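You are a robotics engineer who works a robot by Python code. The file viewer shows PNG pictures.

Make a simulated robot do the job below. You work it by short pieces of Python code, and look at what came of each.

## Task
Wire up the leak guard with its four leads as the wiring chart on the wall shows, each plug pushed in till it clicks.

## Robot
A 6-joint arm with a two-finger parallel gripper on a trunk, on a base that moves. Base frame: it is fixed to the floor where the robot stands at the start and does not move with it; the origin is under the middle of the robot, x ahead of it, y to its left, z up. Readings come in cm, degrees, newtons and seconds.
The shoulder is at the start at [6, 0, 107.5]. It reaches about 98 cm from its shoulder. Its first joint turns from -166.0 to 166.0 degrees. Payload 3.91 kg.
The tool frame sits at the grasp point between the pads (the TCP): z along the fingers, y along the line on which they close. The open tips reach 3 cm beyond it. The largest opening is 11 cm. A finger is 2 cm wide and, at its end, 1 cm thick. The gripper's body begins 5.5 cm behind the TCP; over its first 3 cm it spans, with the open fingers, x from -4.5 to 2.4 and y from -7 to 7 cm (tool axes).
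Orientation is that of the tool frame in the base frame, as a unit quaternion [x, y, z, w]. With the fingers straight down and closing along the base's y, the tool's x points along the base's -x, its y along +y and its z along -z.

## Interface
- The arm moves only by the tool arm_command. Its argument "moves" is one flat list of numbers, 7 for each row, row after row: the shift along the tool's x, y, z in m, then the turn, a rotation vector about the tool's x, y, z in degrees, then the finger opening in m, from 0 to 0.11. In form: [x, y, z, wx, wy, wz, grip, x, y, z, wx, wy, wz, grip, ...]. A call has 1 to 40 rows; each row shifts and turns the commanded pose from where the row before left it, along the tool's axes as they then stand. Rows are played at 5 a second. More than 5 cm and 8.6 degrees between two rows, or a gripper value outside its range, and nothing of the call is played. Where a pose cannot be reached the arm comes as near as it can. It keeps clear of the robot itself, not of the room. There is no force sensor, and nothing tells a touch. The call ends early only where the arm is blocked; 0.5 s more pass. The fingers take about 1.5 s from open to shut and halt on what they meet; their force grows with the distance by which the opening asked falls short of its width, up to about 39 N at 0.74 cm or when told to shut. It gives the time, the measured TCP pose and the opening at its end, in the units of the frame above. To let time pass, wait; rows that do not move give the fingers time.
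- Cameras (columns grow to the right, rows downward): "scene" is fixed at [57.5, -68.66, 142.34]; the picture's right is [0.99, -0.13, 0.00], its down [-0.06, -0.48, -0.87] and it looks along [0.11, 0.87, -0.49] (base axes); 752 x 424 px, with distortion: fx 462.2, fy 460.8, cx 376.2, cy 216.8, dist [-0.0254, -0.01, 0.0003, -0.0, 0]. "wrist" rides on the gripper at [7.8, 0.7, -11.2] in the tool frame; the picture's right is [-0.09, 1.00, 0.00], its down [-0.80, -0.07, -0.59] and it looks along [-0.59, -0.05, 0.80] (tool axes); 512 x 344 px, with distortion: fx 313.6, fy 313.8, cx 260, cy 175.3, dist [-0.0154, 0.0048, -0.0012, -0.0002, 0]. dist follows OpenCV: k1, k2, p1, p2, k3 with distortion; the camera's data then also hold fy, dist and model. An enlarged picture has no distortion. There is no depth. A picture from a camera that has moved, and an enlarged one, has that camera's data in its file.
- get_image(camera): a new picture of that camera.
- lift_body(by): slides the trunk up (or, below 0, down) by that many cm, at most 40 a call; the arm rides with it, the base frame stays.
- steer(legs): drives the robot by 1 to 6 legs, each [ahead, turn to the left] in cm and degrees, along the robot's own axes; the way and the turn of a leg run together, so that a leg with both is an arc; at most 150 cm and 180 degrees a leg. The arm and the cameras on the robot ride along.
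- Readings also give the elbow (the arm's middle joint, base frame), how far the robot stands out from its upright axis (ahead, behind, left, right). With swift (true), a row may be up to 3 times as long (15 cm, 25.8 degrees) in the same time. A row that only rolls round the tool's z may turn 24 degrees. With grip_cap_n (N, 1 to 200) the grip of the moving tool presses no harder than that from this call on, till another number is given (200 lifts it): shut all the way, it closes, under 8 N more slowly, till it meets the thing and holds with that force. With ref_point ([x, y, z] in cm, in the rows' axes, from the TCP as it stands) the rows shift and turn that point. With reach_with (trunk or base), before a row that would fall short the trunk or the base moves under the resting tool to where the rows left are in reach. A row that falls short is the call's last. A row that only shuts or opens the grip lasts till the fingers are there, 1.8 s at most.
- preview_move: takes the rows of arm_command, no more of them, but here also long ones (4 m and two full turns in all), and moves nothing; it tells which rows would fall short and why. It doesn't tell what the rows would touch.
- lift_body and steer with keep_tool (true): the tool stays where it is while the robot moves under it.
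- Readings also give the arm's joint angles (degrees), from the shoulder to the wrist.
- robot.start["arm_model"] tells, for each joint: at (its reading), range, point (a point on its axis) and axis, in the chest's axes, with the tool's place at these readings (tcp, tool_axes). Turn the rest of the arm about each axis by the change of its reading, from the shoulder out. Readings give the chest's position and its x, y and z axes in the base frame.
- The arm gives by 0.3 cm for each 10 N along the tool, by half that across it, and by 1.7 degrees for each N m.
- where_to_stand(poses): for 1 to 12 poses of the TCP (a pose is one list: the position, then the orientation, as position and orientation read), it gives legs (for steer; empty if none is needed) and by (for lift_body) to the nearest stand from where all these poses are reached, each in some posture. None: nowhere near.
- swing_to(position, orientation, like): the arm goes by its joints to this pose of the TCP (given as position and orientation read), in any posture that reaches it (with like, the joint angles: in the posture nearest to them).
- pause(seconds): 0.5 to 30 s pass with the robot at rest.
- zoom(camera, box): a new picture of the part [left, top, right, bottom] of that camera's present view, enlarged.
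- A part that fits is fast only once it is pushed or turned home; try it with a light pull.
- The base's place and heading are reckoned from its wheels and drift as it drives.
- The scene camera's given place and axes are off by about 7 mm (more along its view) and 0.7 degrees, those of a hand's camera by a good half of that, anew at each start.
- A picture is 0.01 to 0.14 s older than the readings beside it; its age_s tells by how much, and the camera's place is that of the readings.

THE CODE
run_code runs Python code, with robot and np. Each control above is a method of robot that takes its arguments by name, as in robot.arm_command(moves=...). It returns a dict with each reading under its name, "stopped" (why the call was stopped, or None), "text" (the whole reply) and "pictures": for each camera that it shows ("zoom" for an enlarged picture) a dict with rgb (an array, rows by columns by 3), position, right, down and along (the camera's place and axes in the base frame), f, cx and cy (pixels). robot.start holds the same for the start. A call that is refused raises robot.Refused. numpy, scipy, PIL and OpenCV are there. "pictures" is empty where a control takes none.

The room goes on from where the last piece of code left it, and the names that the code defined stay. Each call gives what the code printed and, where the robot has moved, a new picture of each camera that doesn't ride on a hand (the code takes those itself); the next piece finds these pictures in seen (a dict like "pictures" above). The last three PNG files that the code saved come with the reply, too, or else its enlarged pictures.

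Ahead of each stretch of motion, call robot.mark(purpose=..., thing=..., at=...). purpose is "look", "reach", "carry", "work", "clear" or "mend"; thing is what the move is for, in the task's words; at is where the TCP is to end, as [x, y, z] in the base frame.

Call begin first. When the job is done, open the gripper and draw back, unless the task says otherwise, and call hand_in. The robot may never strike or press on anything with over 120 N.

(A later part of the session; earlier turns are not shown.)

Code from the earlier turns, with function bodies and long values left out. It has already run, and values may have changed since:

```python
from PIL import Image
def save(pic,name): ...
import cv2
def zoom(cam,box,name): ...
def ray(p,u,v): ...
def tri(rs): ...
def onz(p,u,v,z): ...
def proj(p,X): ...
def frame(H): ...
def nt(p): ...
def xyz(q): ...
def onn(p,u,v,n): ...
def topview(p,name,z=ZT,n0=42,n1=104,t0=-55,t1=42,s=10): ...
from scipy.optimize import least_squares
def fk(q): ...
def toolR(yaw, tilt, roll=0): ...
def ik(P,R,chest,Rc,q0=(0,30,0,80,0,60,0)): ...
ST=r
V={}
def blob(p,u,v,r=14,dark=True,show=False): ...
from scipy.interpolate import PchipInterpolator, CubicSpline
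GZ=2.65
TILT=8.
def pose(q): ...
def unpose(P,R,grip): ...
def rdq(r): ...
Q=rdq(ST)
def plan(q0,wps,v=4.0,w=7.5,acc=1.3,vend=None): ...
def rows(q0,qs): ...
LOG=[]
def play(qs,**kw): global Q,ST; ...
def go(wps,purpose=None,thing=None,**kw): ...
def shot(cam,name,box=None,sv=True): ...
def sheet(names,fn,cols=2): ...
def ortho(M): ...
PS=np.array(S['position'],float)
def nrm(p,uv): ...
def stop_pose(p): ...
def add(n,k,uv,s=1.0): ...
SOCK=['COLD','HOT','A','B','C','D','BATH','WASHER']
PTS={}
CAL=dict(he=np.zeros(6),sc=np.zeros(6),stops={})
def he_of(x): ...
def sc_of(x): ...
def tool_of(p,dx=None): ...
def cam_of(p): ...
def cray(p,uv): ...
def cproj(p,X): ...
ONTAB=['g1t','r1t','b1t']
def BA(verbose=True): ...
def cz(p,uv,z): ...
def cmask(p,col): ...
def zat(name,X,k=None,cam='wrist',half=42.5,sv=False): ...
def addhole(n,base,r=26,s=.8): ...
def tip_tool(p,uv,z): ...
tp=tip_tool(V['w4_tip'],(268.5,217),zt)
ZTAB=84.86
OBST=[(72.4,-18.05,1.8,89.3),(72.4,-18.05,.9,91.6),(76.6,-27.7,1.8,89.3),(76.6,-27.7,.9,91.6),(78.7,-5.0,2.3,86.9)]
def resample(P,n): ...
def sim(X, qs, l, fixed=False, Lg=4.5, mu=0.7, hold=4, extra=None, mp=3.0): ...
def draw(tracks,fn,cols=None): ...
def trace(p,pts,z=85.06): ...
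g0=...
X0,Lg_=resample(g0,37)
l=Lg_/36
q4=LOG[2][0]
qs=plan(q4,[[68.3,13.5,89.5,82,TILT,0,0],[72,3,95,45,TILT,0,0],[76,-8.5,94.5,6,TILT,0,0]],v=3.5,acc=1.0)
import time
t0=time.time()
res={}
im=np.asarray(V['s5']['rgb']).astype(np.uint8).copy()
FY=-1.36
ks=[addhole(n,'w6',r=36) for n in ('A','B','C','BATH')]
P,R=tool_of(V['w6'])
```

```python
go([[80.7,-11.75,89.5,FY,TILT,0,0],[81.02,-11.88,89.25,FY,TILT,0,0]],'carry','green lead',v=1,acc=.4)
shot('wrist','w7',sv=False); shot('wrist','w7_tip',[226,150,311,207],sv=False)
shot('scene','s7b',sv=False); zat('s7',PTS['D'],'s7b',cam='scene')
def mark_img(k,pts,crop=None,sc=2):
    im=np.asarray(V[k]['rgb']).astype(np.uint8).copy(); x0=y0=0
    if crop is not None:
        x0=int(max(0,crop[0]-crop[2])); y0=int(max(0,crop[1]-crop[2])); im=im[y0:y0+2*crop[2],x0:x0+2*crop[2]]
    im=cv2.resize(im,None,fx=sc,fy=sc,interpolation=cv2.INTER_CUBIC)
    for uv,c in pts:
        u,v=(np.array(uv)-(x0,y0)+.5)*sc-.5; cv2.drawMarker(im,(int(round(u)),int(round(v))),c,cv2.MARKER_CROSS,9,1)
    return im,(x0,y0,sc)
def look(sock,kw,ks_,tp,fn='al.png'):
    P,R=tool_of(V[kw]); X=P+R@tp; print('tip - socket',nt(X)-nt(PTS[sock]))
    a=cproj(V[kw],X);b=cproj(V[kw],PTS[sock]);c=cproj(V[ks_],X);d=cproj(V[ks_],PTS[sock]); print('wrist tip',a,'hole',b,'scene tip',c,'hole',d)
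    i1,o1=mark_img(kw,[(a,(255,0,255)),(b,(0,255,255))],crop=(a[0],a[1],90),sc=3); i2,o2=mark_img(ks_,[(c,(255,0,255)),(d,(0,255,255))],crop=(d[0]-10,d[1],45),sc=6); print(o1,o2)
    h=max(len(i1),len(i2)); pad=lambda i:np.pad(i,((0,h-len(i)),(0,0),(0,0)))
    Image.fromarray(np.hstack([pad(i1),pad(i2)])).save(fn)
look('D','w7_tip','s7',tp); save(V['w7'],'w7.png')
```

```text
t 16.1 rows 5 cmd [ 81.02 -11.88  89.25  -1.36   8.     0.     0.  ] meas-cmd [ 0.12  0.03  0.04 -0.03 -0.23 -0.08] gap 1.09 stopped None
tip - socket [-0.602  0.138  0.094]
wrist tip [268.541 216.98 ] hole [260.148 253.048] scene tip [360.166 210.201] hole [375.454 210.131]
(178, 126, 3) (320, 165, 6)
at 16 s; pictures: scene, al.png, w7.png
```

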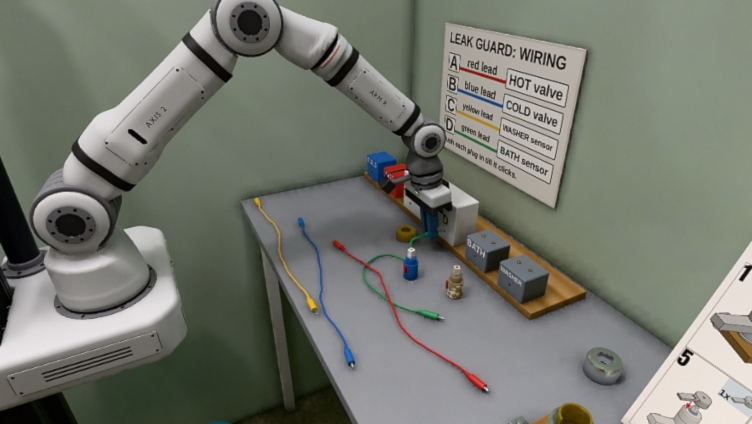

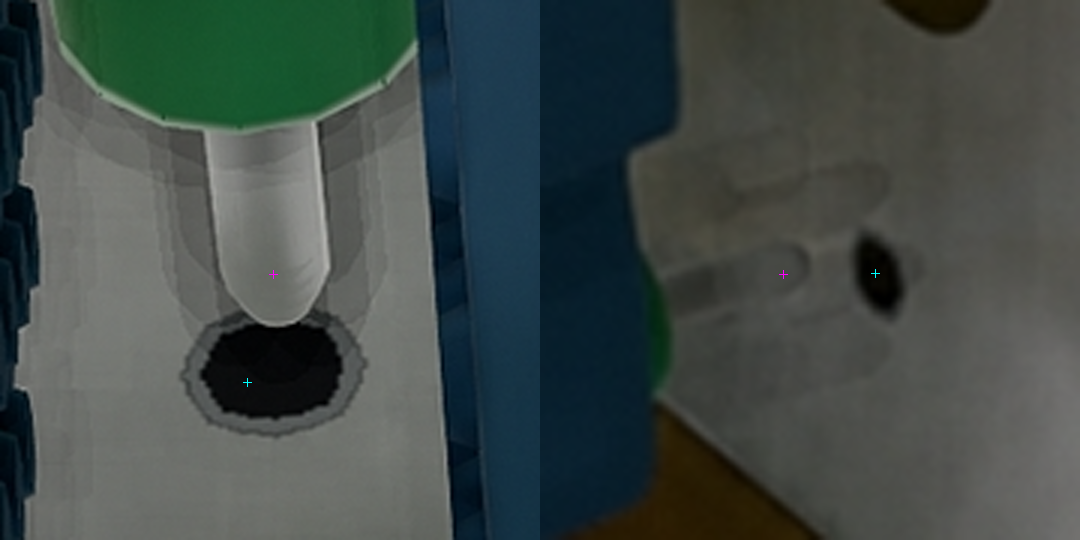

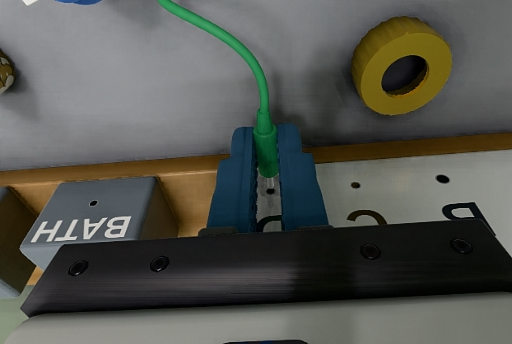

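```python
add('D','w7_tip',blob(V['w7_tip'],268,251,r=30)[0]*0+np.array([268.7,249.3]),1.0)
ks=[addhole(n,'w7',r=38) for n in ('B','C','BATH')]
BA(False)
def rel(sock,views):
    X0=PTS[sock]
    def f(d): return np.concatenate([((cproj(V[k],X0+xyz(d))-cproj(V[k],X0))-(np.array(t)-np.array(h)))/s for k,t,h,s in views])
    s=least_squares(f,[-.5,0,0]); return s.x,s.fun
look('D','w7_tip','s7',tp)
print(rel('D',[('w7_tip',(269.3,217),(268.7,249.3),1.5),('s7',(320+(783-540)/6-.42,165+268/6-.42),blob(V['s7'],376,210,r=10)[0],.7)]))
print(np.round(unpose(*tool_of(V['w7']),0)[:6]-Q[:6],2), nt(PTS['D']),CAL['ex'])
```

```text
B [254.497 172.031] [263.105 168.255] 2784.814159292035
C [255.156 172.666] [265.566 168.377] 1333.3953488372092
BATH [256.962 171.83 ] [262.01  168.288] 1028.887323943662
tip - socket [-0.567  0.048  0.107]
wrist tip [268.492 217.212] hole [268.691 249.249] scene tip [362.386 210.806] hole [375.489 210.14 ]
(178, 127, 3) (320, 165, 6)
(array([-0.683,  0.063,  0.214]), array([-0.011, -0.112,  0.124, -0.162]))
[ 0.13 -0.02  0.03  0.05 -0.19  0.02] [ 84.732 -12.025  89.188] [ 0.965  0.085 85.451 85.017  2.37  89.188  2.973]
at 16 s; pictures: al.png
```

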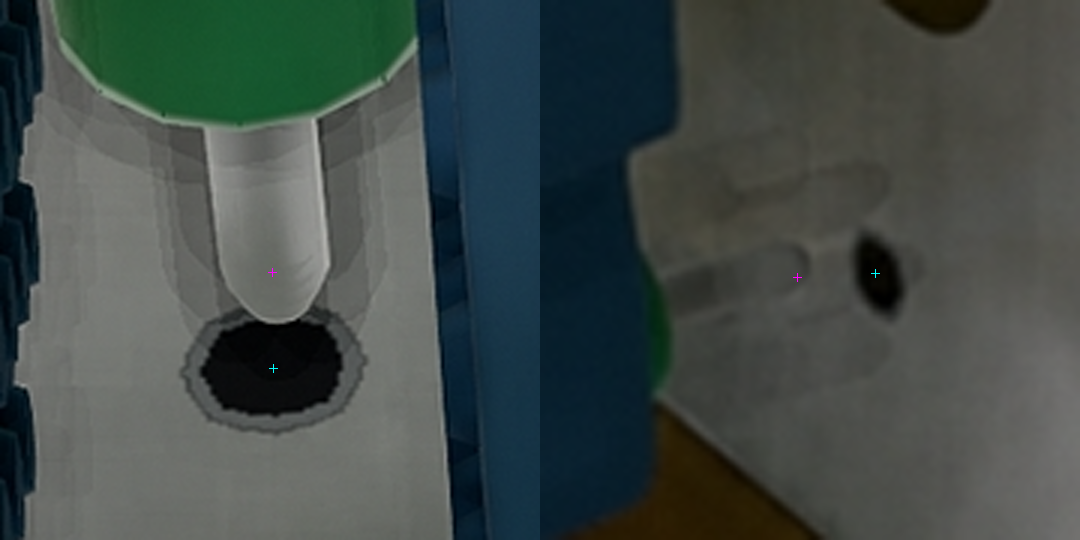

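```python
FN=np.array([np.cos(np.radians(FY)),np.sin(np.radians(FY)),0])
q=Q.copy(); q[:3]+=np.array([0.45,-0.055,-0.18])
robot.mark(purpose='work',thing='green lead',at=list(np.round(pose(q)[0],2)))
q1=Q.copy(); q1[:3]+=np.array([0.2,-0.05,-0.16])
play([q1,q])
shot('wrist','w8',sv=False); shot('wrist','w8_tip',[226,150,311,207],sv=False); zat('s8',PTS['D'],'s7b',cam='scene')
ks=[addhole(n,'w8',r=40) for n in ('B','C','BATH')]
BA(False); look('D','w8_tip','s8',tp); print(np.round(unpose(*tool_of(V['w8']),0)[:6]-Q[:6],2))
```

```text
t 17.0 rows 2 cmd [ 81.47 -11.94  89.07  -1.36   8.     0.     0.  ] meas-cmd [ 0.08 -0.19  0.09 -0.03 -0.23 -0.08] gap 1.09 stopped None
B [255.162 172.086] [252.959 175.563] 2934.4016393442625
C [255.492 172.423] [254.365 175.498] 1413.1136363636365
BATH [256.64  172.468] [254.2   174.705] 1068.5131578947369
tip - socket [-0.132 -0.127 -0.121]
wrist tip [268.482 217.117] hole [283.198 234.349] scene tip [374.336 215.323] hole [375.495 210.147]
(178, 127, 3) (320, 165, 6)
[ 0.11 -0.14 -0.01  0.03 -0.17  0.01]
at 17 s; pictures: scene, al.png
```

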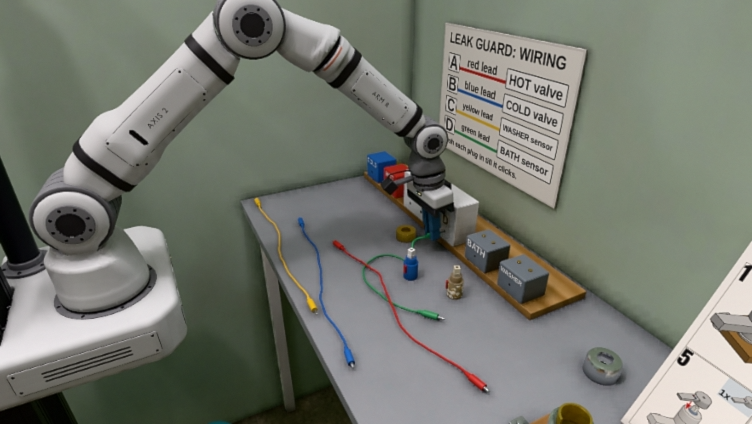

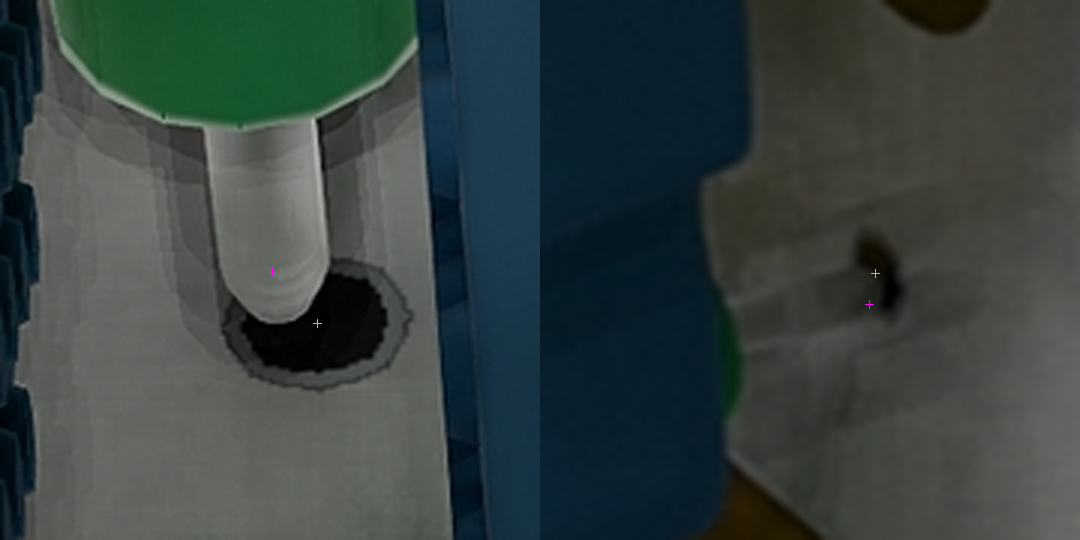

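```python
q=Q.copy(); q[:3]+=np.array([0.12,0.10,0.04])
play([q])
shot('wrist','w9',sv=False); shot('wrist','w9_tip',[226,150,311,207],sv=False); zat('s9',PTS['D'],'s7b',cam='scene')
ks=[addhole(n,'w9',r=40) for n in ('B','C','BATH')]
BA(False); look('D','w9_tip','s9',tp); print(np.round(unpose(*tool_of(V['w9']),0)[:6]-Q[:6],2), ST['joint angles'])
```

```text
t 17.6 rows 1 cmd [ 81.59 -11.84  89.11  -1.36   8.     0.     0.  ] meas-cmd [ 0.08 -0.01 -0.01 -0.03 -0.23 -0.08] gap 1.09 stopped None
B [255.244 172.547] [251.516 168.465] 2918.3119266055046
C [255.094 172.569] [255.145 167.443] 1366.8823529411766
BATH [256.253 172.101] [265.006 166.01 ] 1058.6486486486488
tip - socket [-0.046  0.003 -0.014]
wrist tip [268.46 217.25] hole [268.623 221.62 ] scene tip [374.401 210.727] hole [375.499 210.141]
(178, 127, 3) (320, 165, 6)
[ 0.1  -0.1   0.03 -0.02 -0.2  -0.05] [8.3, 43.7, 0.0, 87.9, 1.5, 40.7, -8.0]
at 18 s; pictures: scene, al.png
```

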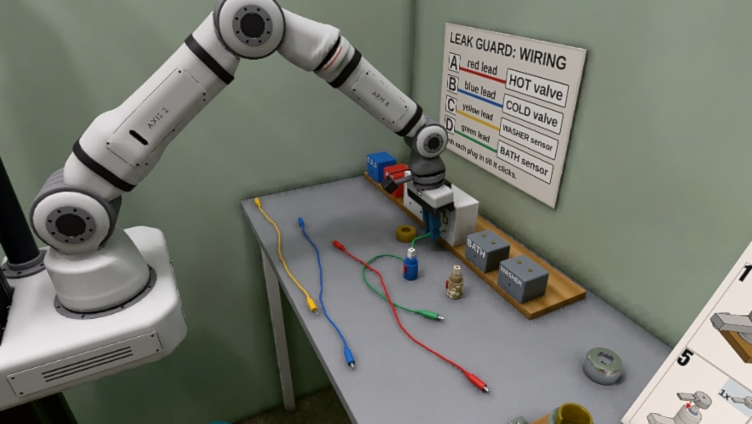

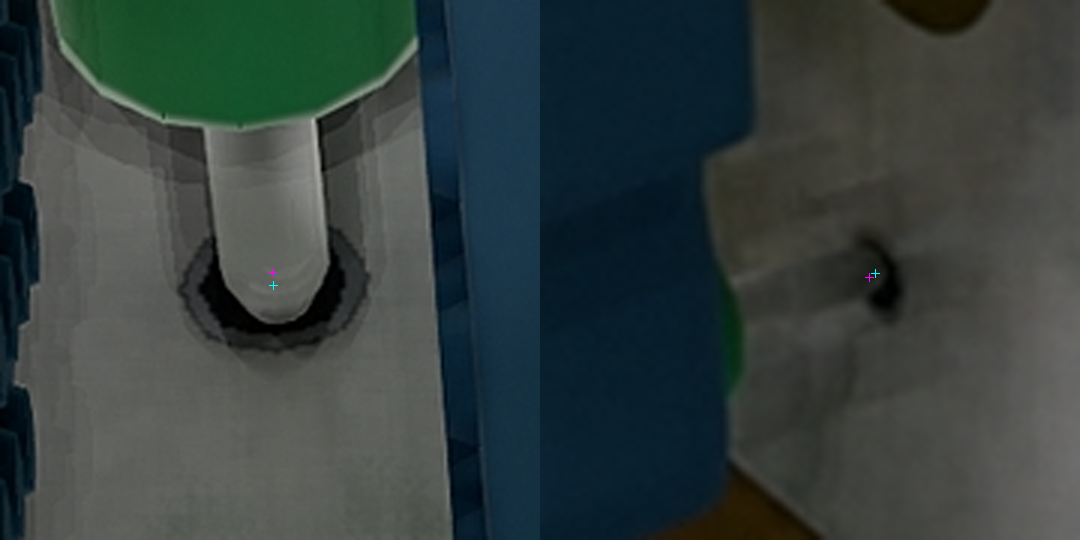

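```python
def push(ds,thing,purpose='work',dz=0):
    qs=[]; q=Q.copy()
    for d in ds: q=q.copy(); q[:3]+=FN*d; q[2]+=dz*d; qs.append(q)
    robot.mark(purpose=purpose,thing=thing,at=list(np.round(pose(q)[0],2))); return play(qs)
push([.3,.4,.4,.3,.2],'green lead')
shot('wrist','w10',sv=False); shot('wrist','w10_tip',[226,150,311,207],sv=False); shot('wrist','w10_m',[190,100,350,208],sv=False); zat('s10',PTS['D'],'s7b',cam='scene')
ks=[addhole(n,'w10',r=42) for n in ('B','C','BATH')]
BA(False); P,R=tool_of(V['w10']); print('tip-sock',nt(P+R@tp)-nt(PTS['D']),np.round(unpose(P,R,0)[:6]-Q[:6],2))
sheet(['w10_tip','w9_tip','w10_m','s10'],'sh.png')
```

```text
t 18.8 rows 5 cmd [ 83.19 -11.87  89.11  -1.36   8.     0.     0.  ] meas-cmd [-0.18 -0.19  0.03 -0.03 -0.57 -0.02] gap 1.09 stopped None
B [255.59 171.72] [254.998 172.954] 3106.310924369748
C [255.499 172.029] [253.921 173.643] 1495.8051948051948
BATH [256.785 171.848] [251.057 174.811] 1107.394366197183
tip-sock [ 1.327 -0.039 -0.104] [-0.14 -0.11 -0.02 -0.01 -0.62  0.  ]
at 19 s; pictures: scene, sh.png
```

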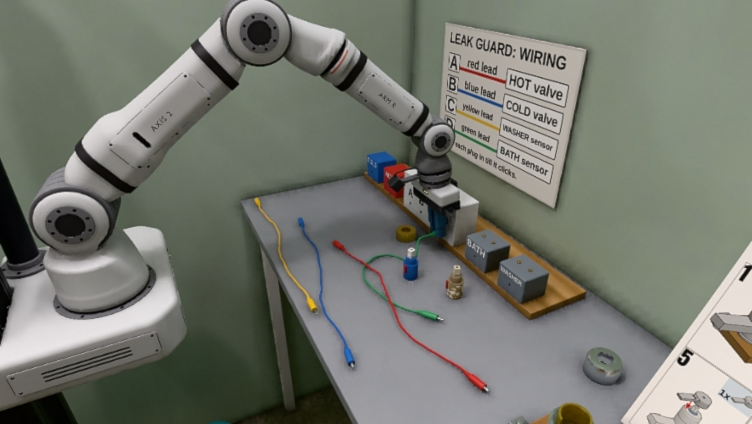

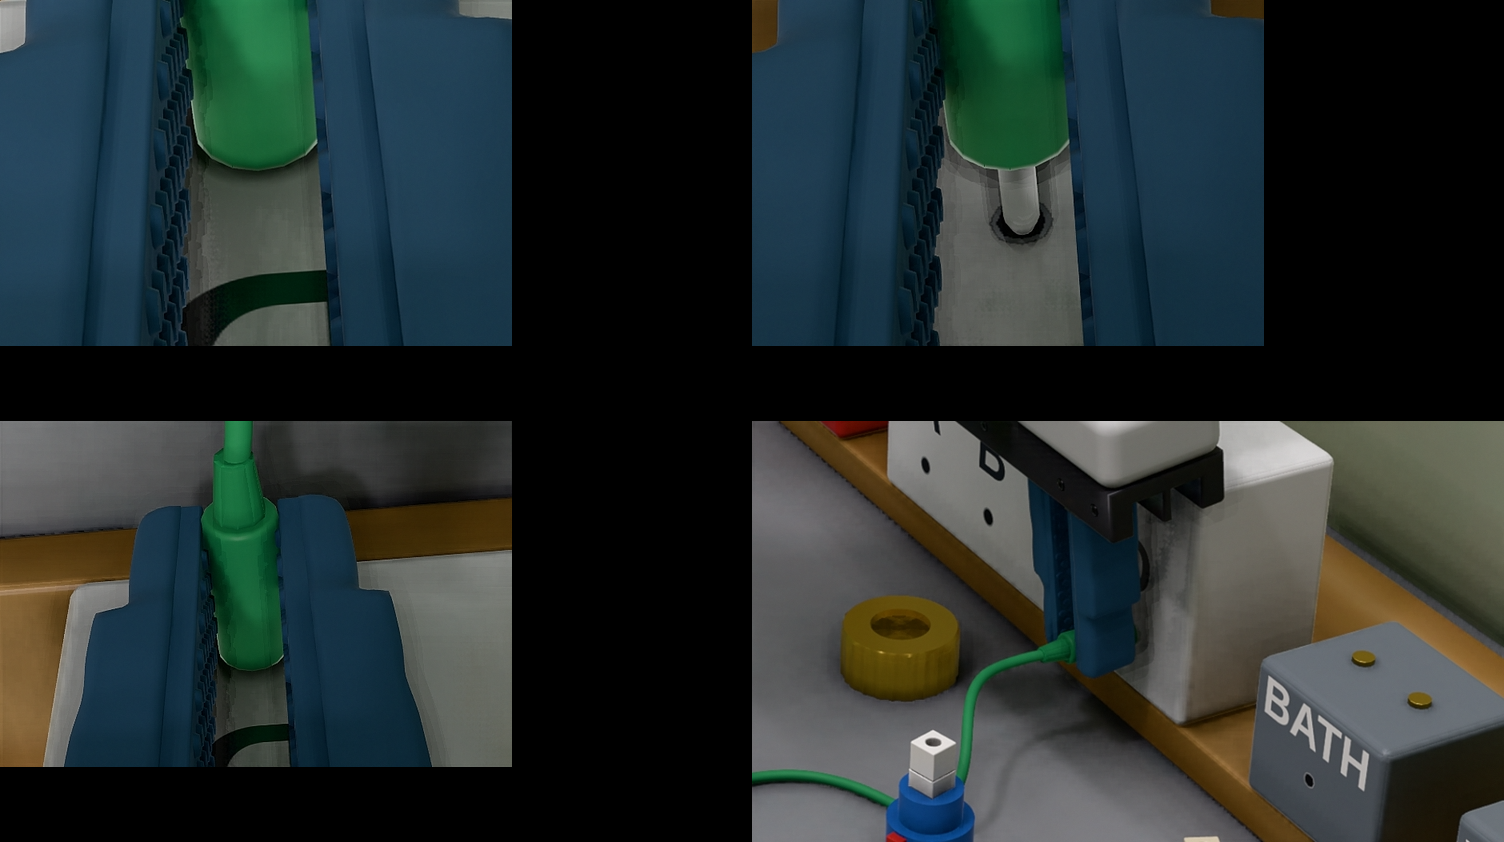

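```python
CNT=[10]
def meas(sock,nb,tp,tipbox=[226,150,311,207],r=42):
    CNT[0]+=1; k='w%d'%CNT[0]; shot('wrist',k,sv=False); shot('wrist',k+'_tip',tipbox,sv=False)
    for n in nb:
        kk=k+'_'+n; p=zat(kk,PTS[n],k); e=cproj(p,PTS[n]); uv,a=blob(p,*e,r=r); uv,a=blob(p,*uv,r=r)
        if np.linalg.norm(uv-e)<25: add(n,kk,uv,.8)
        else: print('skip',n,e,uv)
    BA(False); P,R=tool_of(V[k]); print(k,'tip-sock',nt(P+R@tp)-nt(PTS[sock]),'true-cmd',np.round(unpose(P,R,0)[:6]-Q[:6],2)); return k
push([.15],'green lead'); k1=meas('D',('B','C','BATH'),tp)
push([-.25,-.22],'green lead'); k2=meas('D',('B','C','BATH'),tp)
sheet([k1+'_tip',k2+'_tip'],'sh.png')
```

```text
t 19.4 rows 1 cmd [ 83.34 -11.88  89.11  -1.36   8.     0.     0.  ] meas-cmd [-0.29 -0.19  0.04 -0.05 -0.69 -0.  ] gap 1.08 stopped None
w11 tip-sock [ 1.36  -0.042 -0.11 ] true-cmd [-0.25 -0.11 -0.02 -0.02 -0.75  0.01]
t 20.0 rows 2 cmd [ 82.87 -11.87  89.11  -1.36   8.     0.     0.  ] meas-cmd [ 0.16 -0.21  0.    0.08 -0.23 -0.08] gap 1.08 stopped None
w12 tip-sock [ 1.366 -0.042 -0.109] true-cmd [ 0.22 -0.13 -0.04 -0.01 -0.22 -0.03]
at 20 s; pictures: scene, sh.png
```

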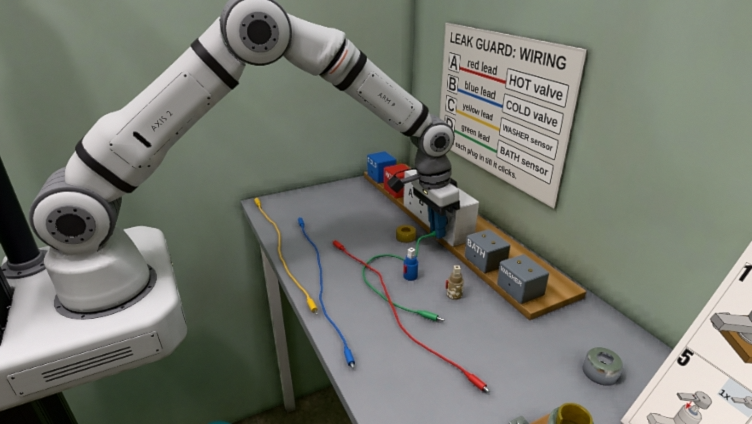

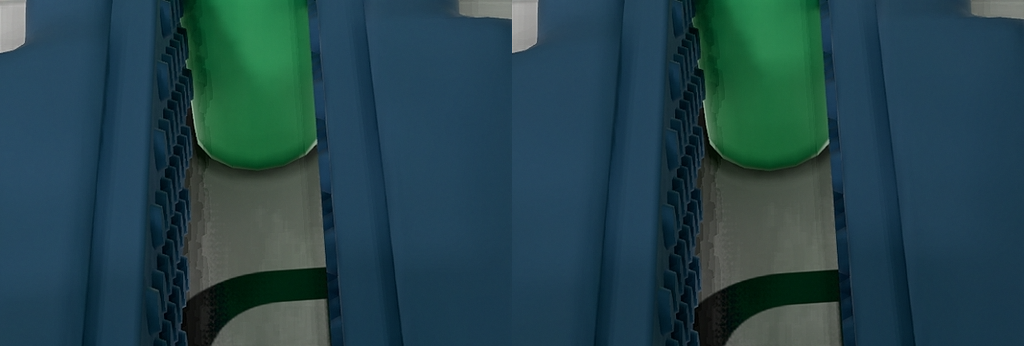

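```python
p=shot('scene','s11',[400,300,525,410]); p=shot('scene','s11ov',[230,140,620,410],sv=False)
def ctop(k,name,z=85.06):
    p=V[k]; o,R=cam_of(p); topview(dict(p,position=o,right=R[:,0],down=R[:,1],along=R[:,2]),name,z=z)
ctop('s11ov','top.png')
```

```text
at 20 s; pictures: s11.png, top.png
```

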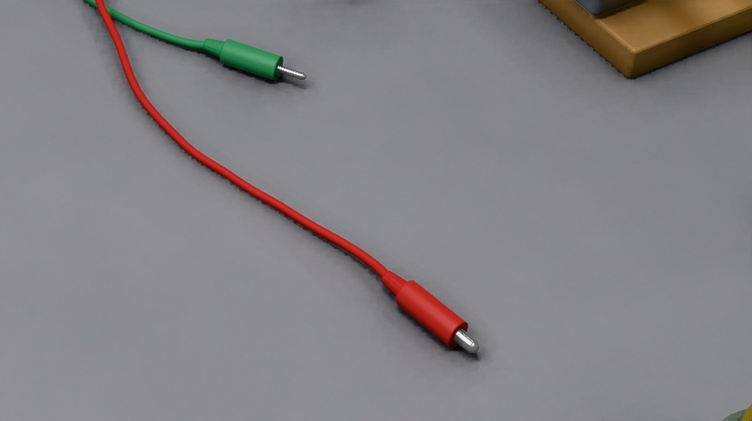

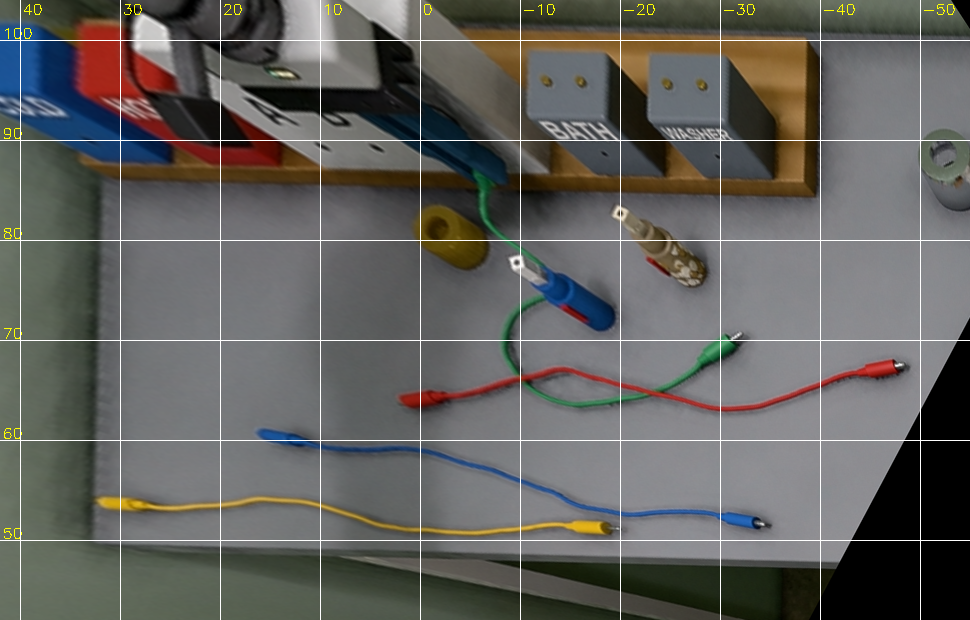

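```python
ZA=85.46
def plugpose(k,rel_uv,tip_uv,thick):
    a=cz(V[k],rel_uv,ZA); b=cz(V[k],tip_uv,ZA); d=(b-a)/np.linalg.norm(b-a); yaw=np.degrees(np.arctan2(d[1],d[0]))
    G=b-d*(2.35 if thick else 2.9); print('len',np.linalg.norm(b-a),'G',G,'yaw',yaw); return G,yaw,d
G,yaw,d=plugpose('s11',(387,275),(473,347),True)
OFF=np.array([.13,-.03,-.03])
def release(thing,op=3.0,back=.08):
    q=Q.copy(); q[:3]+=FN*back; q[6]=op; q2=q.copy(); q2[:3]+=[-.7,0,3.0]
    robot.mark(purpose='clear',thing=thing,at=list(np.round(pose(q2)[0],2)))
    q1=Q.copy(); q1[6]=op
    play([q1]); return q2
q2=release('green lead')
h=G-OFF-d*.3; h[2]=89.3
wps=[np.r_[q2[:3]*[1,1,1],FY,TILT,0,3.0],[79,-16,97,-12,TILT,0,3.5],[71,-34,97,-58,TILT,0,4],np.r_[h[:2]-d[:2]*1.2+[.3,0],92.5,yaw+3,TILT,0,4],np.r_[h,yaw,TILT,0,4]]
print(robot.preview_move(moves=rows(Q,plan(Q,wps)))['text'])
go(wps,'reach','red lead')
shot('wrist','w13'); shot('wrist','w13_p',[205,65,335,165]); shot('scene','s13',[370,170,495,260])
```

```text
len 4.584251595262541 G [ 66.946 -46.284  85.46 ] yaw -80.4742613754974
t 20.8 rows 1 cmd [ 82.87 -11.87  89.11  -1.36   8.     0.     3.  ] meas-cmd [ 0.16 -0.08 -0.08 -0.03 -0.21  0.04] gap 3.05 stopped None
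every row is in reach
t 24.4 rows 16 cmd [ 66.77 -45.96  89.3  -80.47   8.     0.     4.  ] meas-cmd [ 0.2   0.15  0.01 -0.22 -0.04  0.05] gap 3.95 stopped None
at 24 s; pictures: scene, w13.png, w13_p.png, s13.png
```

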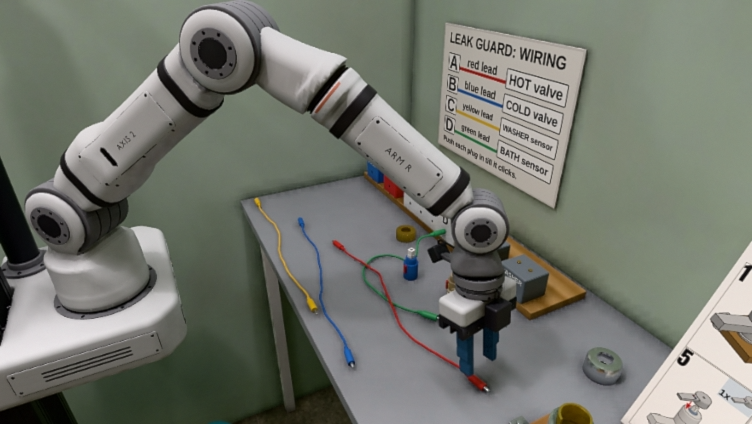

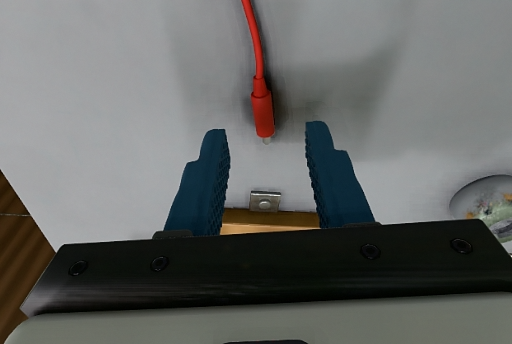

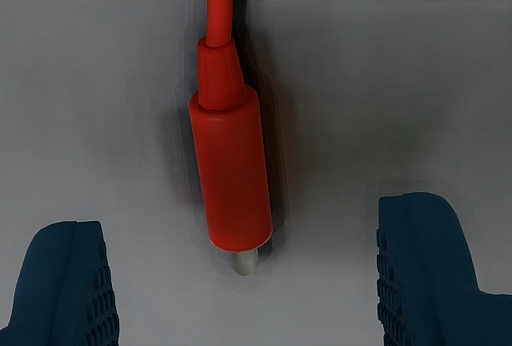

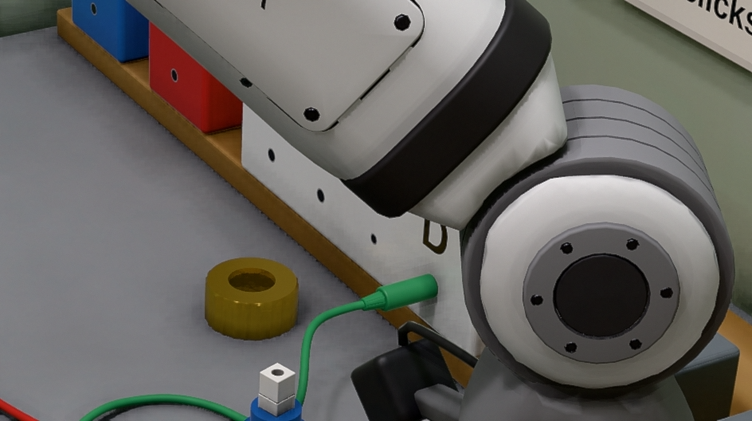

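```python
add('r2t','s11',(473,347),2); add('r2t','w13_p',(244.5,262),2); add('r2r','s11',(387,275),2.5); add('r2r','w13_p',(216.5,47),2.5); ONTAB+=['r2t','r2r']
BA(False); print(CAL['ex'],nt(PTS['r2t']),nt(PTS['r2r']),CAL['stops'][len(LOG)])
ZA=CAL['ex'][2]
G,yaw,d=plugpose('w13_p',(216.5,47),(244.5,262),True)
def off_here(k): 
    o=unpose(*tool_of(V[k]),0)[:6]-Q[:6]; print('off',np.round(o,2)); return o
o=off_here('w13_p')
def grasp(G,yaw,o,thing,op=3.2):
    g=G.copy(); g[:2]-=(o[:2]+OFF[:2])/2; g[2]=ZA+0.02
    qs=plan(Q,[np.r_[g,yaw-o[3]/2,TILT,0,op]],v=2,acc=.6); last=qs[-1].copy(); last[6]=0
    robot.mark(purpose='reach',thing=thing,at=list(np.round(pose(last)[0],2))); play(list(qs)+[last])
grasp(G,yaw,o,'red lead')
shot('wrist','w14',sv=False); shot('wrist','w14_p',[200,100,350,220]); shot('wrist','w14_tip',[226,150,311,207]); shot('scene','s14',[410,335,535,410])
```

```text
[ 0.967  0.089 85.449 85.033  2.418 89.192  2.973] [ 67.376 -48.527  85.442] [ 66.552 -44.118  85.454] [ 0.003 -0.003  0.007 -0.005 -0.003 -0.002]
len 4.458366056171955 G [ 66.941 -46.201  85.449] yaw -79.32409860996705
off [ 0.3   0.1  -0.07 -0.19 -0.02  0.  ]
t 26.3 rows 6 cmd [ 66.73 -46.24  85.47 -79.23   8.     0.     0.  ] meas-cmd [ 0.09 -0.18  0.05  0.07 -0.03 -0.06] gap 1.04 stopped None
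at 26 s; pictures: scene, w14_p.png, w14_tip.png, s14.png
```

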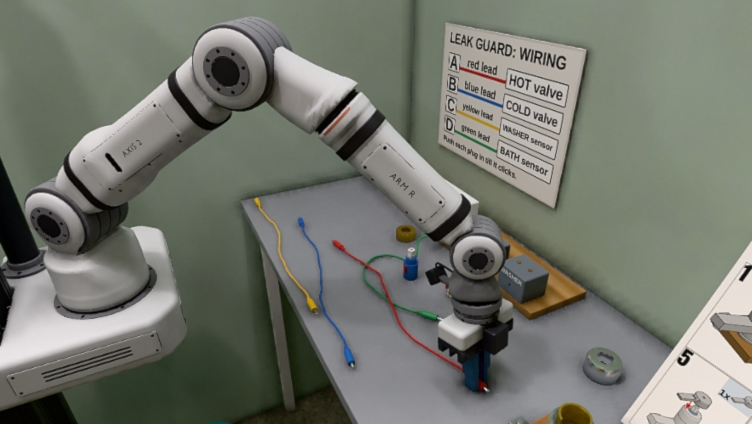

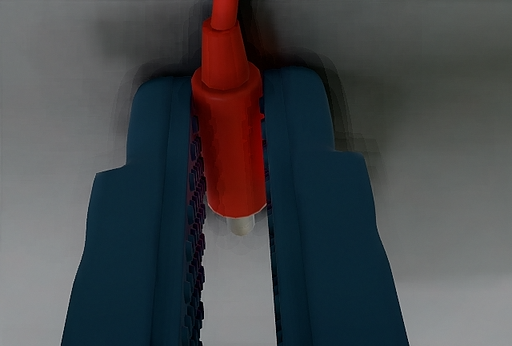

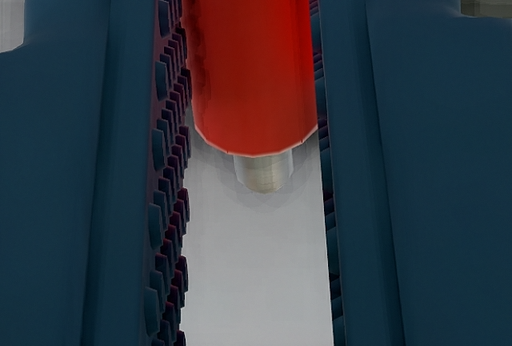

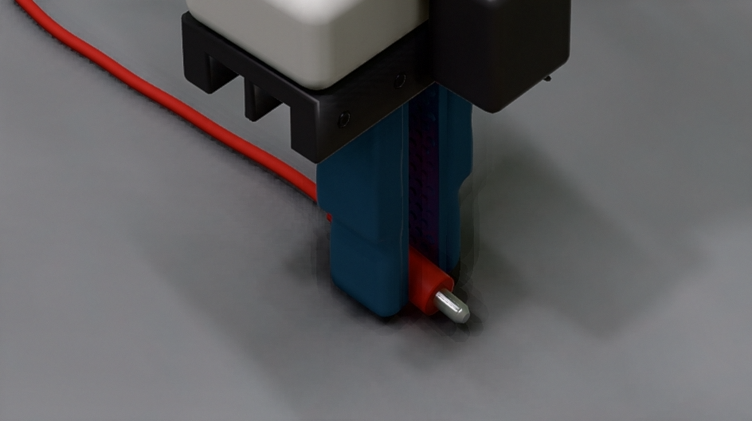

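```python
def inhand(kw,uvw,ks=None,uvs=None):
    P,R=tool_of(V[kw]); t1=tip_tool(V[kw],uvw,ZA); print('by table',t1)
    if ks:
        X,e=tri([cray(V[kw],uvw),cray(V[ks],uvs)]); t2=R.T@(X-P); print('by scene',t2,e); return (t1+t2)/2
    return t1
tp=inhand('w14_tip',(264.5,164),'s14',(459,312))
wps=[[66.6,-44,90,-78,TILT,0,0],[66.5,-32,99,-62,TILT,0,0],[67,-12,102,-32,TILT,0,0],[69.5,5.5,99,-6,TILT,0,0]]
go(wps,'carry','red lead',v=3.5,acc=1.0)
shot('wrist','w15'); shot('scene','s15',[280,150,520,340])
```

```text
by table [-2.313 -0.001  2.993]
by scene [-2.236 -0.011  2.908] [0.02, 0.02]
t 30.7 rows 20 cmd [69.5  5.5 99.  -6.   8.   0.   0. ] meas-cmd [ 0.18 -0.06  0.   -0.15 -0.16 -0.11] gap 1.04 stopped None
at 31 s; pictures: scene, w15.png, s15.png
```

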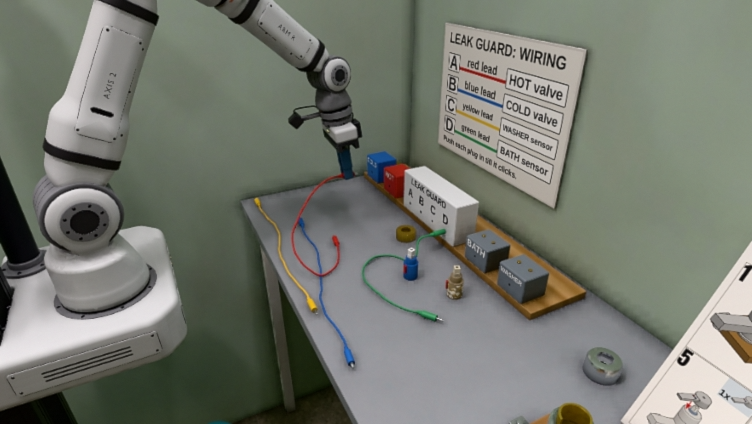

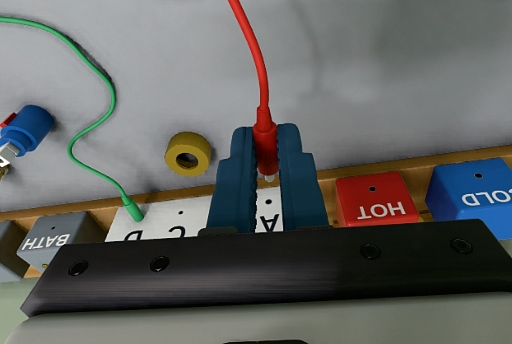

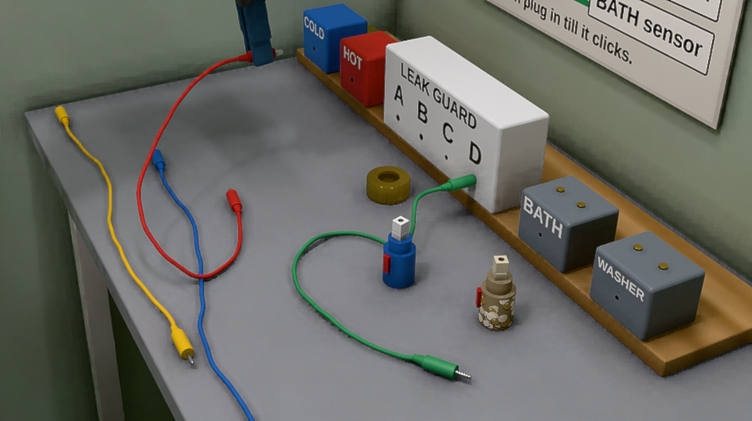

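```python
ks=[addhole(n,'w15',r=30) for n in ('HOT','COLD','C')]
shot('wrist','w15_tip',[226,150,311,207],sv=False)
sheet(ks+['w15_tip'],'sh.png'); BA()
```

```text
HOT [255.668 171.971] [257.321 173.822] 884.8434782608696
COLD [306.605 171.765] [310.738 172.807] 957.4333333333334
C [256.074 172.477] [255.91  175.686] 365.4276729559748
cost 37.8114346132082 121
he [ 0.533 -0.192 -0.088  0.085 -0.455  0.18 ] [0.043 0.029 0.07  0.116 0.093 0.065]
sc [-1.043  1.032 -0.491 -0.109  0.821  0.675]
ex [ 0.966  0.086 85.456 85.041  2.456 89.186  2.973] [0.014 0.018 0.093 0.058 0.195 0.081 0.049]
10 [-0.021  0.013 -0.029  0.002  0.008  0.02 ]
11 [-0.024  0.046  0.005  0.034  0.012 -0.016]
13 [ 0.006 -0.005  0.009 -0.006 -0.004 -0.002]
15 [ 0.001  0.002 -0.035  0.006  0.041 -0.031]
A [85.115  2.993 89.186] [0.05  0.052 0.082]
B [84.988 -2.018 89.184] [0.049 0.042 0.081]
BATH [ 84.475 -23.058  89.172] [0.06  0.034 0.082]
C [84.871 -7.032 89.188] [0.051 0.034 0.081]
COLD [85.644 24.486 89.207] [0.067 0.11  0.103]
D [ 84.747 -12.04   89.186] [0.053 0.031 0.081]
HOT [85.383 13.978 89.195] [0.06  0.068 0.092]
WASHER [ 84.216 -33.584  89.172] [0.075 0.081 0.11 ]
b1t [60.451 14.958 85.457] [0.048 0.052 0.092]
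cart [ 72.412 -18.048  91.558] [0.049 0.034 0.089]
g1r [67.559 13.287 85.459] [0.045 0.064 0.097]
g1t [67.677 18.293 85.451] [0.042 0.072 0.096]
r1t [63.457  0.85  85.459] [0.04  0.039 0.097]
r2r [ 66.555 -44.121  85.461] [0.069 0.08  0.096]
r2t [ 67.378 -48.526  85.449] [0.071 0.088 0.095]
[('g1r', 0, array([ 1. , -0.1])), ('C', 5, array([ 1. , -0.5])), ('C', 10, array([-0.1, -0.9])), ('r1t', 0, array([-0.9,  0. ]))]
at 31 s; pictures: sh.png
```

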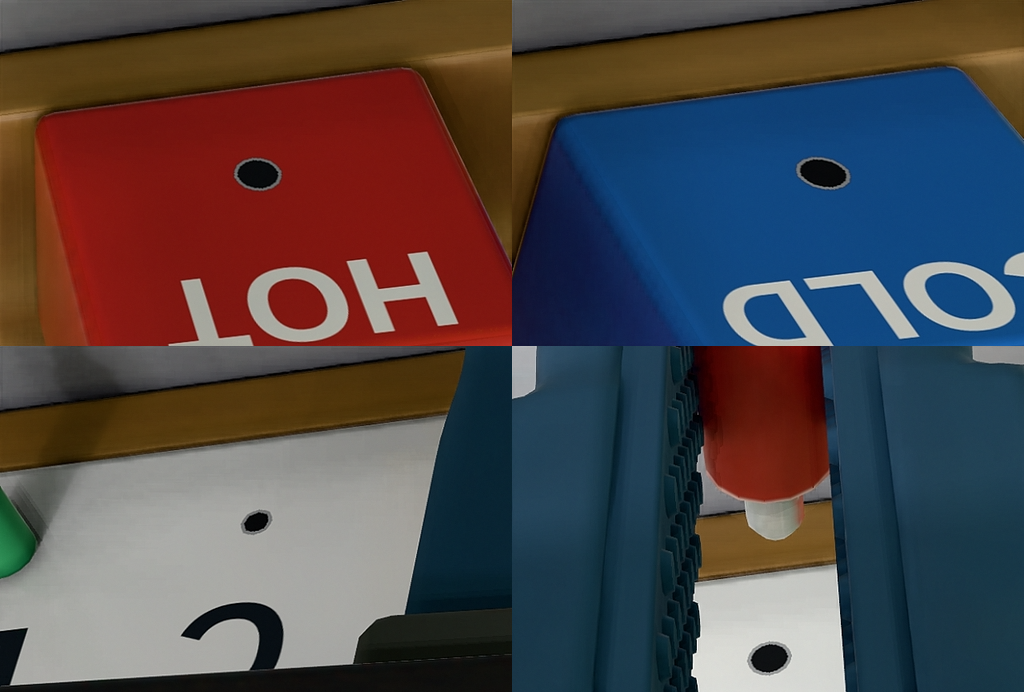

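```python
FY=-1.4; FN=np.array([np.cos(np.radians(FY)),np.sin(np.radians(FY)),0])
OFF=np.array([.13,-.05,-.02])
def ray_tool(k,uv,like):
    c,Rc=he_of(CAL['he']); d=Rc@np.r_[nrm(V[k],uv),1]; d/=np.linalg.norm(d); return c+d*((like-c)@d)
tp=ray_tool('w15_tip',(262,165),np.array([-2.255,-.01,2.93])); print(tp)
def pre(sock,tp,gap,roll=0):
    R=toolR(FY,TILT-.15,roll); v=nt(R@(tp-np.array([0,0,GZ])))
    return np.r_[nt(PTS[sock])-FN*gap-v-OFF,FY,TILT,roll,0]
qt=pre('HOT',tp,.6); print(qt)
go([np.r_[76.5,12,94,-2.5,TILT,0,0],qt+[-1.3,-.05,.5,0,0,0,0],qt],'carry','red lead',v=3,acc=1.0,vend=.35)
def check(sock,nb,tp,fn='al.png'):
    k=meas(sock,nb,tp); zat('s'+k,PTS[sock],'s7b',cam='scene'); look(sock,k+'_tip','s'+k,tp,fn); save(V[k],k+'.png'); return k
k=check('HOT',('A','COLD'),tp)
```

```text
[-2.266 -0.023  2.921]
[82.372 14.121 89.174 -1.4    8.     0.     0.   ]
t 33.9 rows 12 cmd [82.37 14.12 89.17 -1.4   8.    0.    0.  ] meas-cmd [ 0.18 -0.24 -0.12  0.01 -0.12 -0.09] gap 1.04 stopped None
w13 tip-sock [-0.442 -0.025 -0.122] true-cmd [ 0.24 -0.12 -0.13  0.01 -0.1  -0.14]
tip - socket [-0.45  -0.018 -0.117]
wrist tip [261.831 165.   ] hole [268.674 206.968] scene tip [367.22  215.011] hole [375.855 210.422]
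(171, 75, 3) (320, 165, 6)
at 34 s; pictures: scene, al.png, w13.png
```

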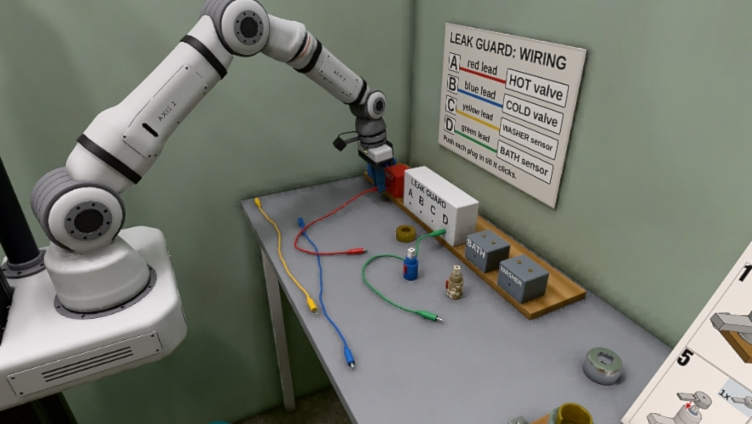

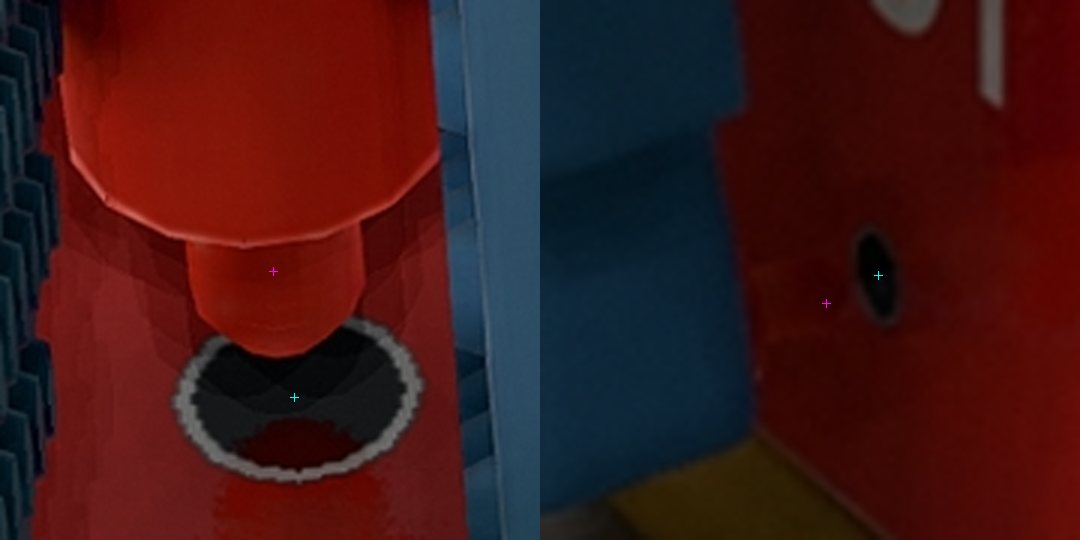

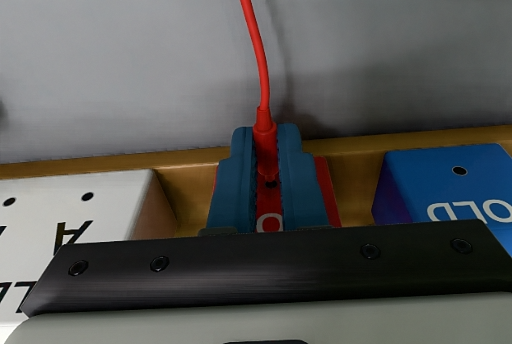

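```python
CNT[0]=100
add('HOT',k+'_tip',(270.2,207.7),1.0); add('B',*(lambda kk:(kk,blob(V[kk],*cproj(V[kk],PTS['B']),r=40)[0]))((zat('x_B',PTS['B'],k),'x_B')[1]),1.0); BA(False)
def enh(sock,kw,tp,fn='en.png'):
    ims=[np.asarray(zat('tmp',PTS[sock],'s7b',cam='scene')['rgb']).astype(float) for i in range(4)]; p=V['tmp']
    P,R=tool_of(V[kw]); X=P+R@tp; c=cproj(p,X); d=cproj(p,PTS[sock]); x0,y0=int(d[0]-40),int(d[1]-30)
    im=np.mean(ims,0)[y0:y0+60,x0:x0+60]; ref=im[15:45,22:34].reshape(-1,3); mu=ref.mean(0); sd=ref.std(0).max()
    e=np.clip(128+(im-mu)/sd*45,0,255).astype(np.uint8); e=cv2.resize(e,None,fx=9,fy=9,interpolation=cv2.INTER_CUBIC); o=cv2.resize(np.clip(im*2,0,255).astype(np.uint8),None,fx=9,fy=9,interpolation=cv2.INTER_CUBIC)
    for i in (e,o):
        for uv,col in ((c,(255,0,255)),(d,(0,255,255))):
            u,v=(uv-(x0,y0)+.5)*9-.5; cv2.drawMarker(i,(int(round(u)),int(round(v))),col,cv2.MARKER_CROSS,9,1)
    print('tip-sock',nt(X)-nt(PTS[sock]),'px/cm',9*p['f']/np.linalg.norm(X-PS),(c-(x0,y0)+.5)*9-.5,(d-(x0,y0)+.5)*9-.5); Image.fromarray(np.hstack([e,o])).save(fn)
enh('HOT',k,tp)
```

```text
tip-sock [-0.458 -0.038 -0.112] px/cm 199.5842320413311 [294.66  319.559] [371.692 277.398]
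at 34 s; pictures: en.png
```

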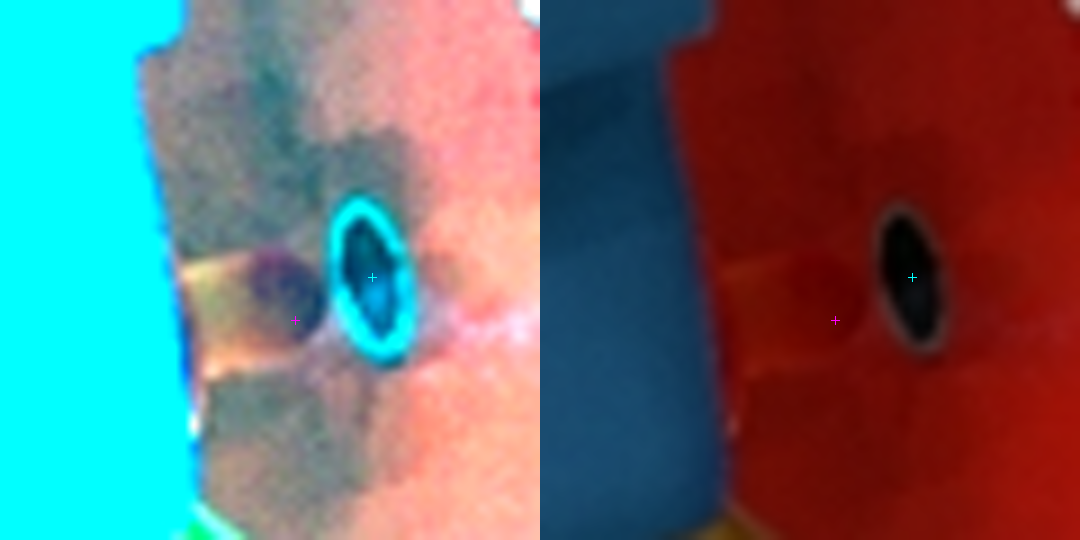

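```python
dl,res=rel('HOT',[(k+'_tip',(262.3,164.7),(270.2,207.7),1.5),('tmp',(271/9,304/9),(371/9,281/9),.6)]); print(dl,res)
c,Rc=he_of(CAL['he']); 
for w,dia in ((58.3,.55),): print('depth by pin width',dia*V[k+'_tip']['f']/w,'model',(Rc.T@(tp-c))[2], 'green', .35*V['w7_tip']['f']/37.3,(Rc.T@(np.array([-2.996,-.013,3.051])-c))[2])
```

```text
[-0.584 -0.019  0.006] [ 0.012  0.16  -0.195  0.236]
depth by pin width 17.816981132075473 model 17.73584930909132 green 17.721447721179622 18.270172261229376
at 34 s; pictures: none, as the robot has not moved
```

```python
def insert(sock,nb,tp,dl,seat,thing,k0):
    # dl: tip centre minus socket now; seat: tip centre's depth when home
    P,R=tool_of(V[k0]); o0=unpose(P,R,0)[:6]-Q[:6]; tp2=R.T@(PTS[sock]+xyz(dl)-P)
    depth=dl@FN; lat=dl-FN*depth; q0=Q.copy(); q0[:3]-=lat; qs=[]
    for dd in (depth+.12,-.2,0.0,.2): q=q0.copy(); q[:3]+=FN*(dd-depth); qs.append(q)
    robot.mark(purpose='work',thing=thing,at=list(np.round(pose(q)[0]+xyz(FN)*(seat-.2),2))); play(qs)
    k=meas(sock,nb,tp2); P,R=tool_of(V[k]); d=nt(P+R@tp2)-nt(PTS[sock])
    if d@FN<0.03: print('NOT ENTERING'); return tp2,[k]
    ks=[k]; rest=seat-d@FN+.38; n=int(np.ceil(rest/.4)); push([rest/n]*n,thing); k=meas(sock,nb,tp2); ks.append(k)
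    P,R=tool_of(V[k]); d=nt(P+R@tp2)-nt(PTS[sock]); o=unpose(P,R,0)[:6]-Q[:6]; print('depth',d@FN,'give',o0[0]-o[0])
    return tp2,ks
tp2,ks=insert('HOT',('A','B','COLD'),tp,np.array([-.56,-.022,-.015]),.675,'red lead',k)
sheet([k+'_tip']+[x+'_tip' for x in ks],'sh.png')
```

```text
t 35.5 rows 4 cmd [83.13 14.14 89.19 -1.4   8.    0.    0.  ] meas-cmd [ 0.02 -0.1  -0.16  0.   -0.36 -0.17] gap 1.04 stopped None
Traceback (most recent call last):
  File "code40", line 13, in <module>
    tp2,ks=insert('HOT',('A','B','COLD'),tp,np.array([-.56,-.022,-.015]),.675,'red lead',k)
           ~~~~~~^^^^^^^^^^^^^^^^^^^^^^^^^^^^^^^^^^^^^^^^^^^^^^^^^^^^^^^^^^^^^^^^^^^^^^^^^^
  File "code40", line 8, in insert
    k=meas(sock,nb,tp2); P,R=tool_of(V[k]); d=nt(P+R@tp2)-nt(PTS[sock])
  File "code31", line 6, in meas
    kk=k+'_'+n; p=zat(kk,PTS[n],k); e=cproj(p,PTS[n]); uv,a=blob(p,*e,r=r); uv,a=blob(p,*uv,r=r)
                                                            ~~~~^^^^^^^^^^
  File "code12", line 7, in blob
    w=g[v-r:v+r+1,u-r:u+r+1]; ring=np.r_[w[0],w[-1],w[:,0],w[:,-1]]; bg=np.median(ring); lo=w[r-2:r+3,r-2:r+3].min()
                                                    ~^^^^^
IndexError: index 0 is out of bounds for axis 1 with size 0
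at 36 s; pictures: scene, 167_zoom.png, 168_zoom.png, 169_zoom.png
```

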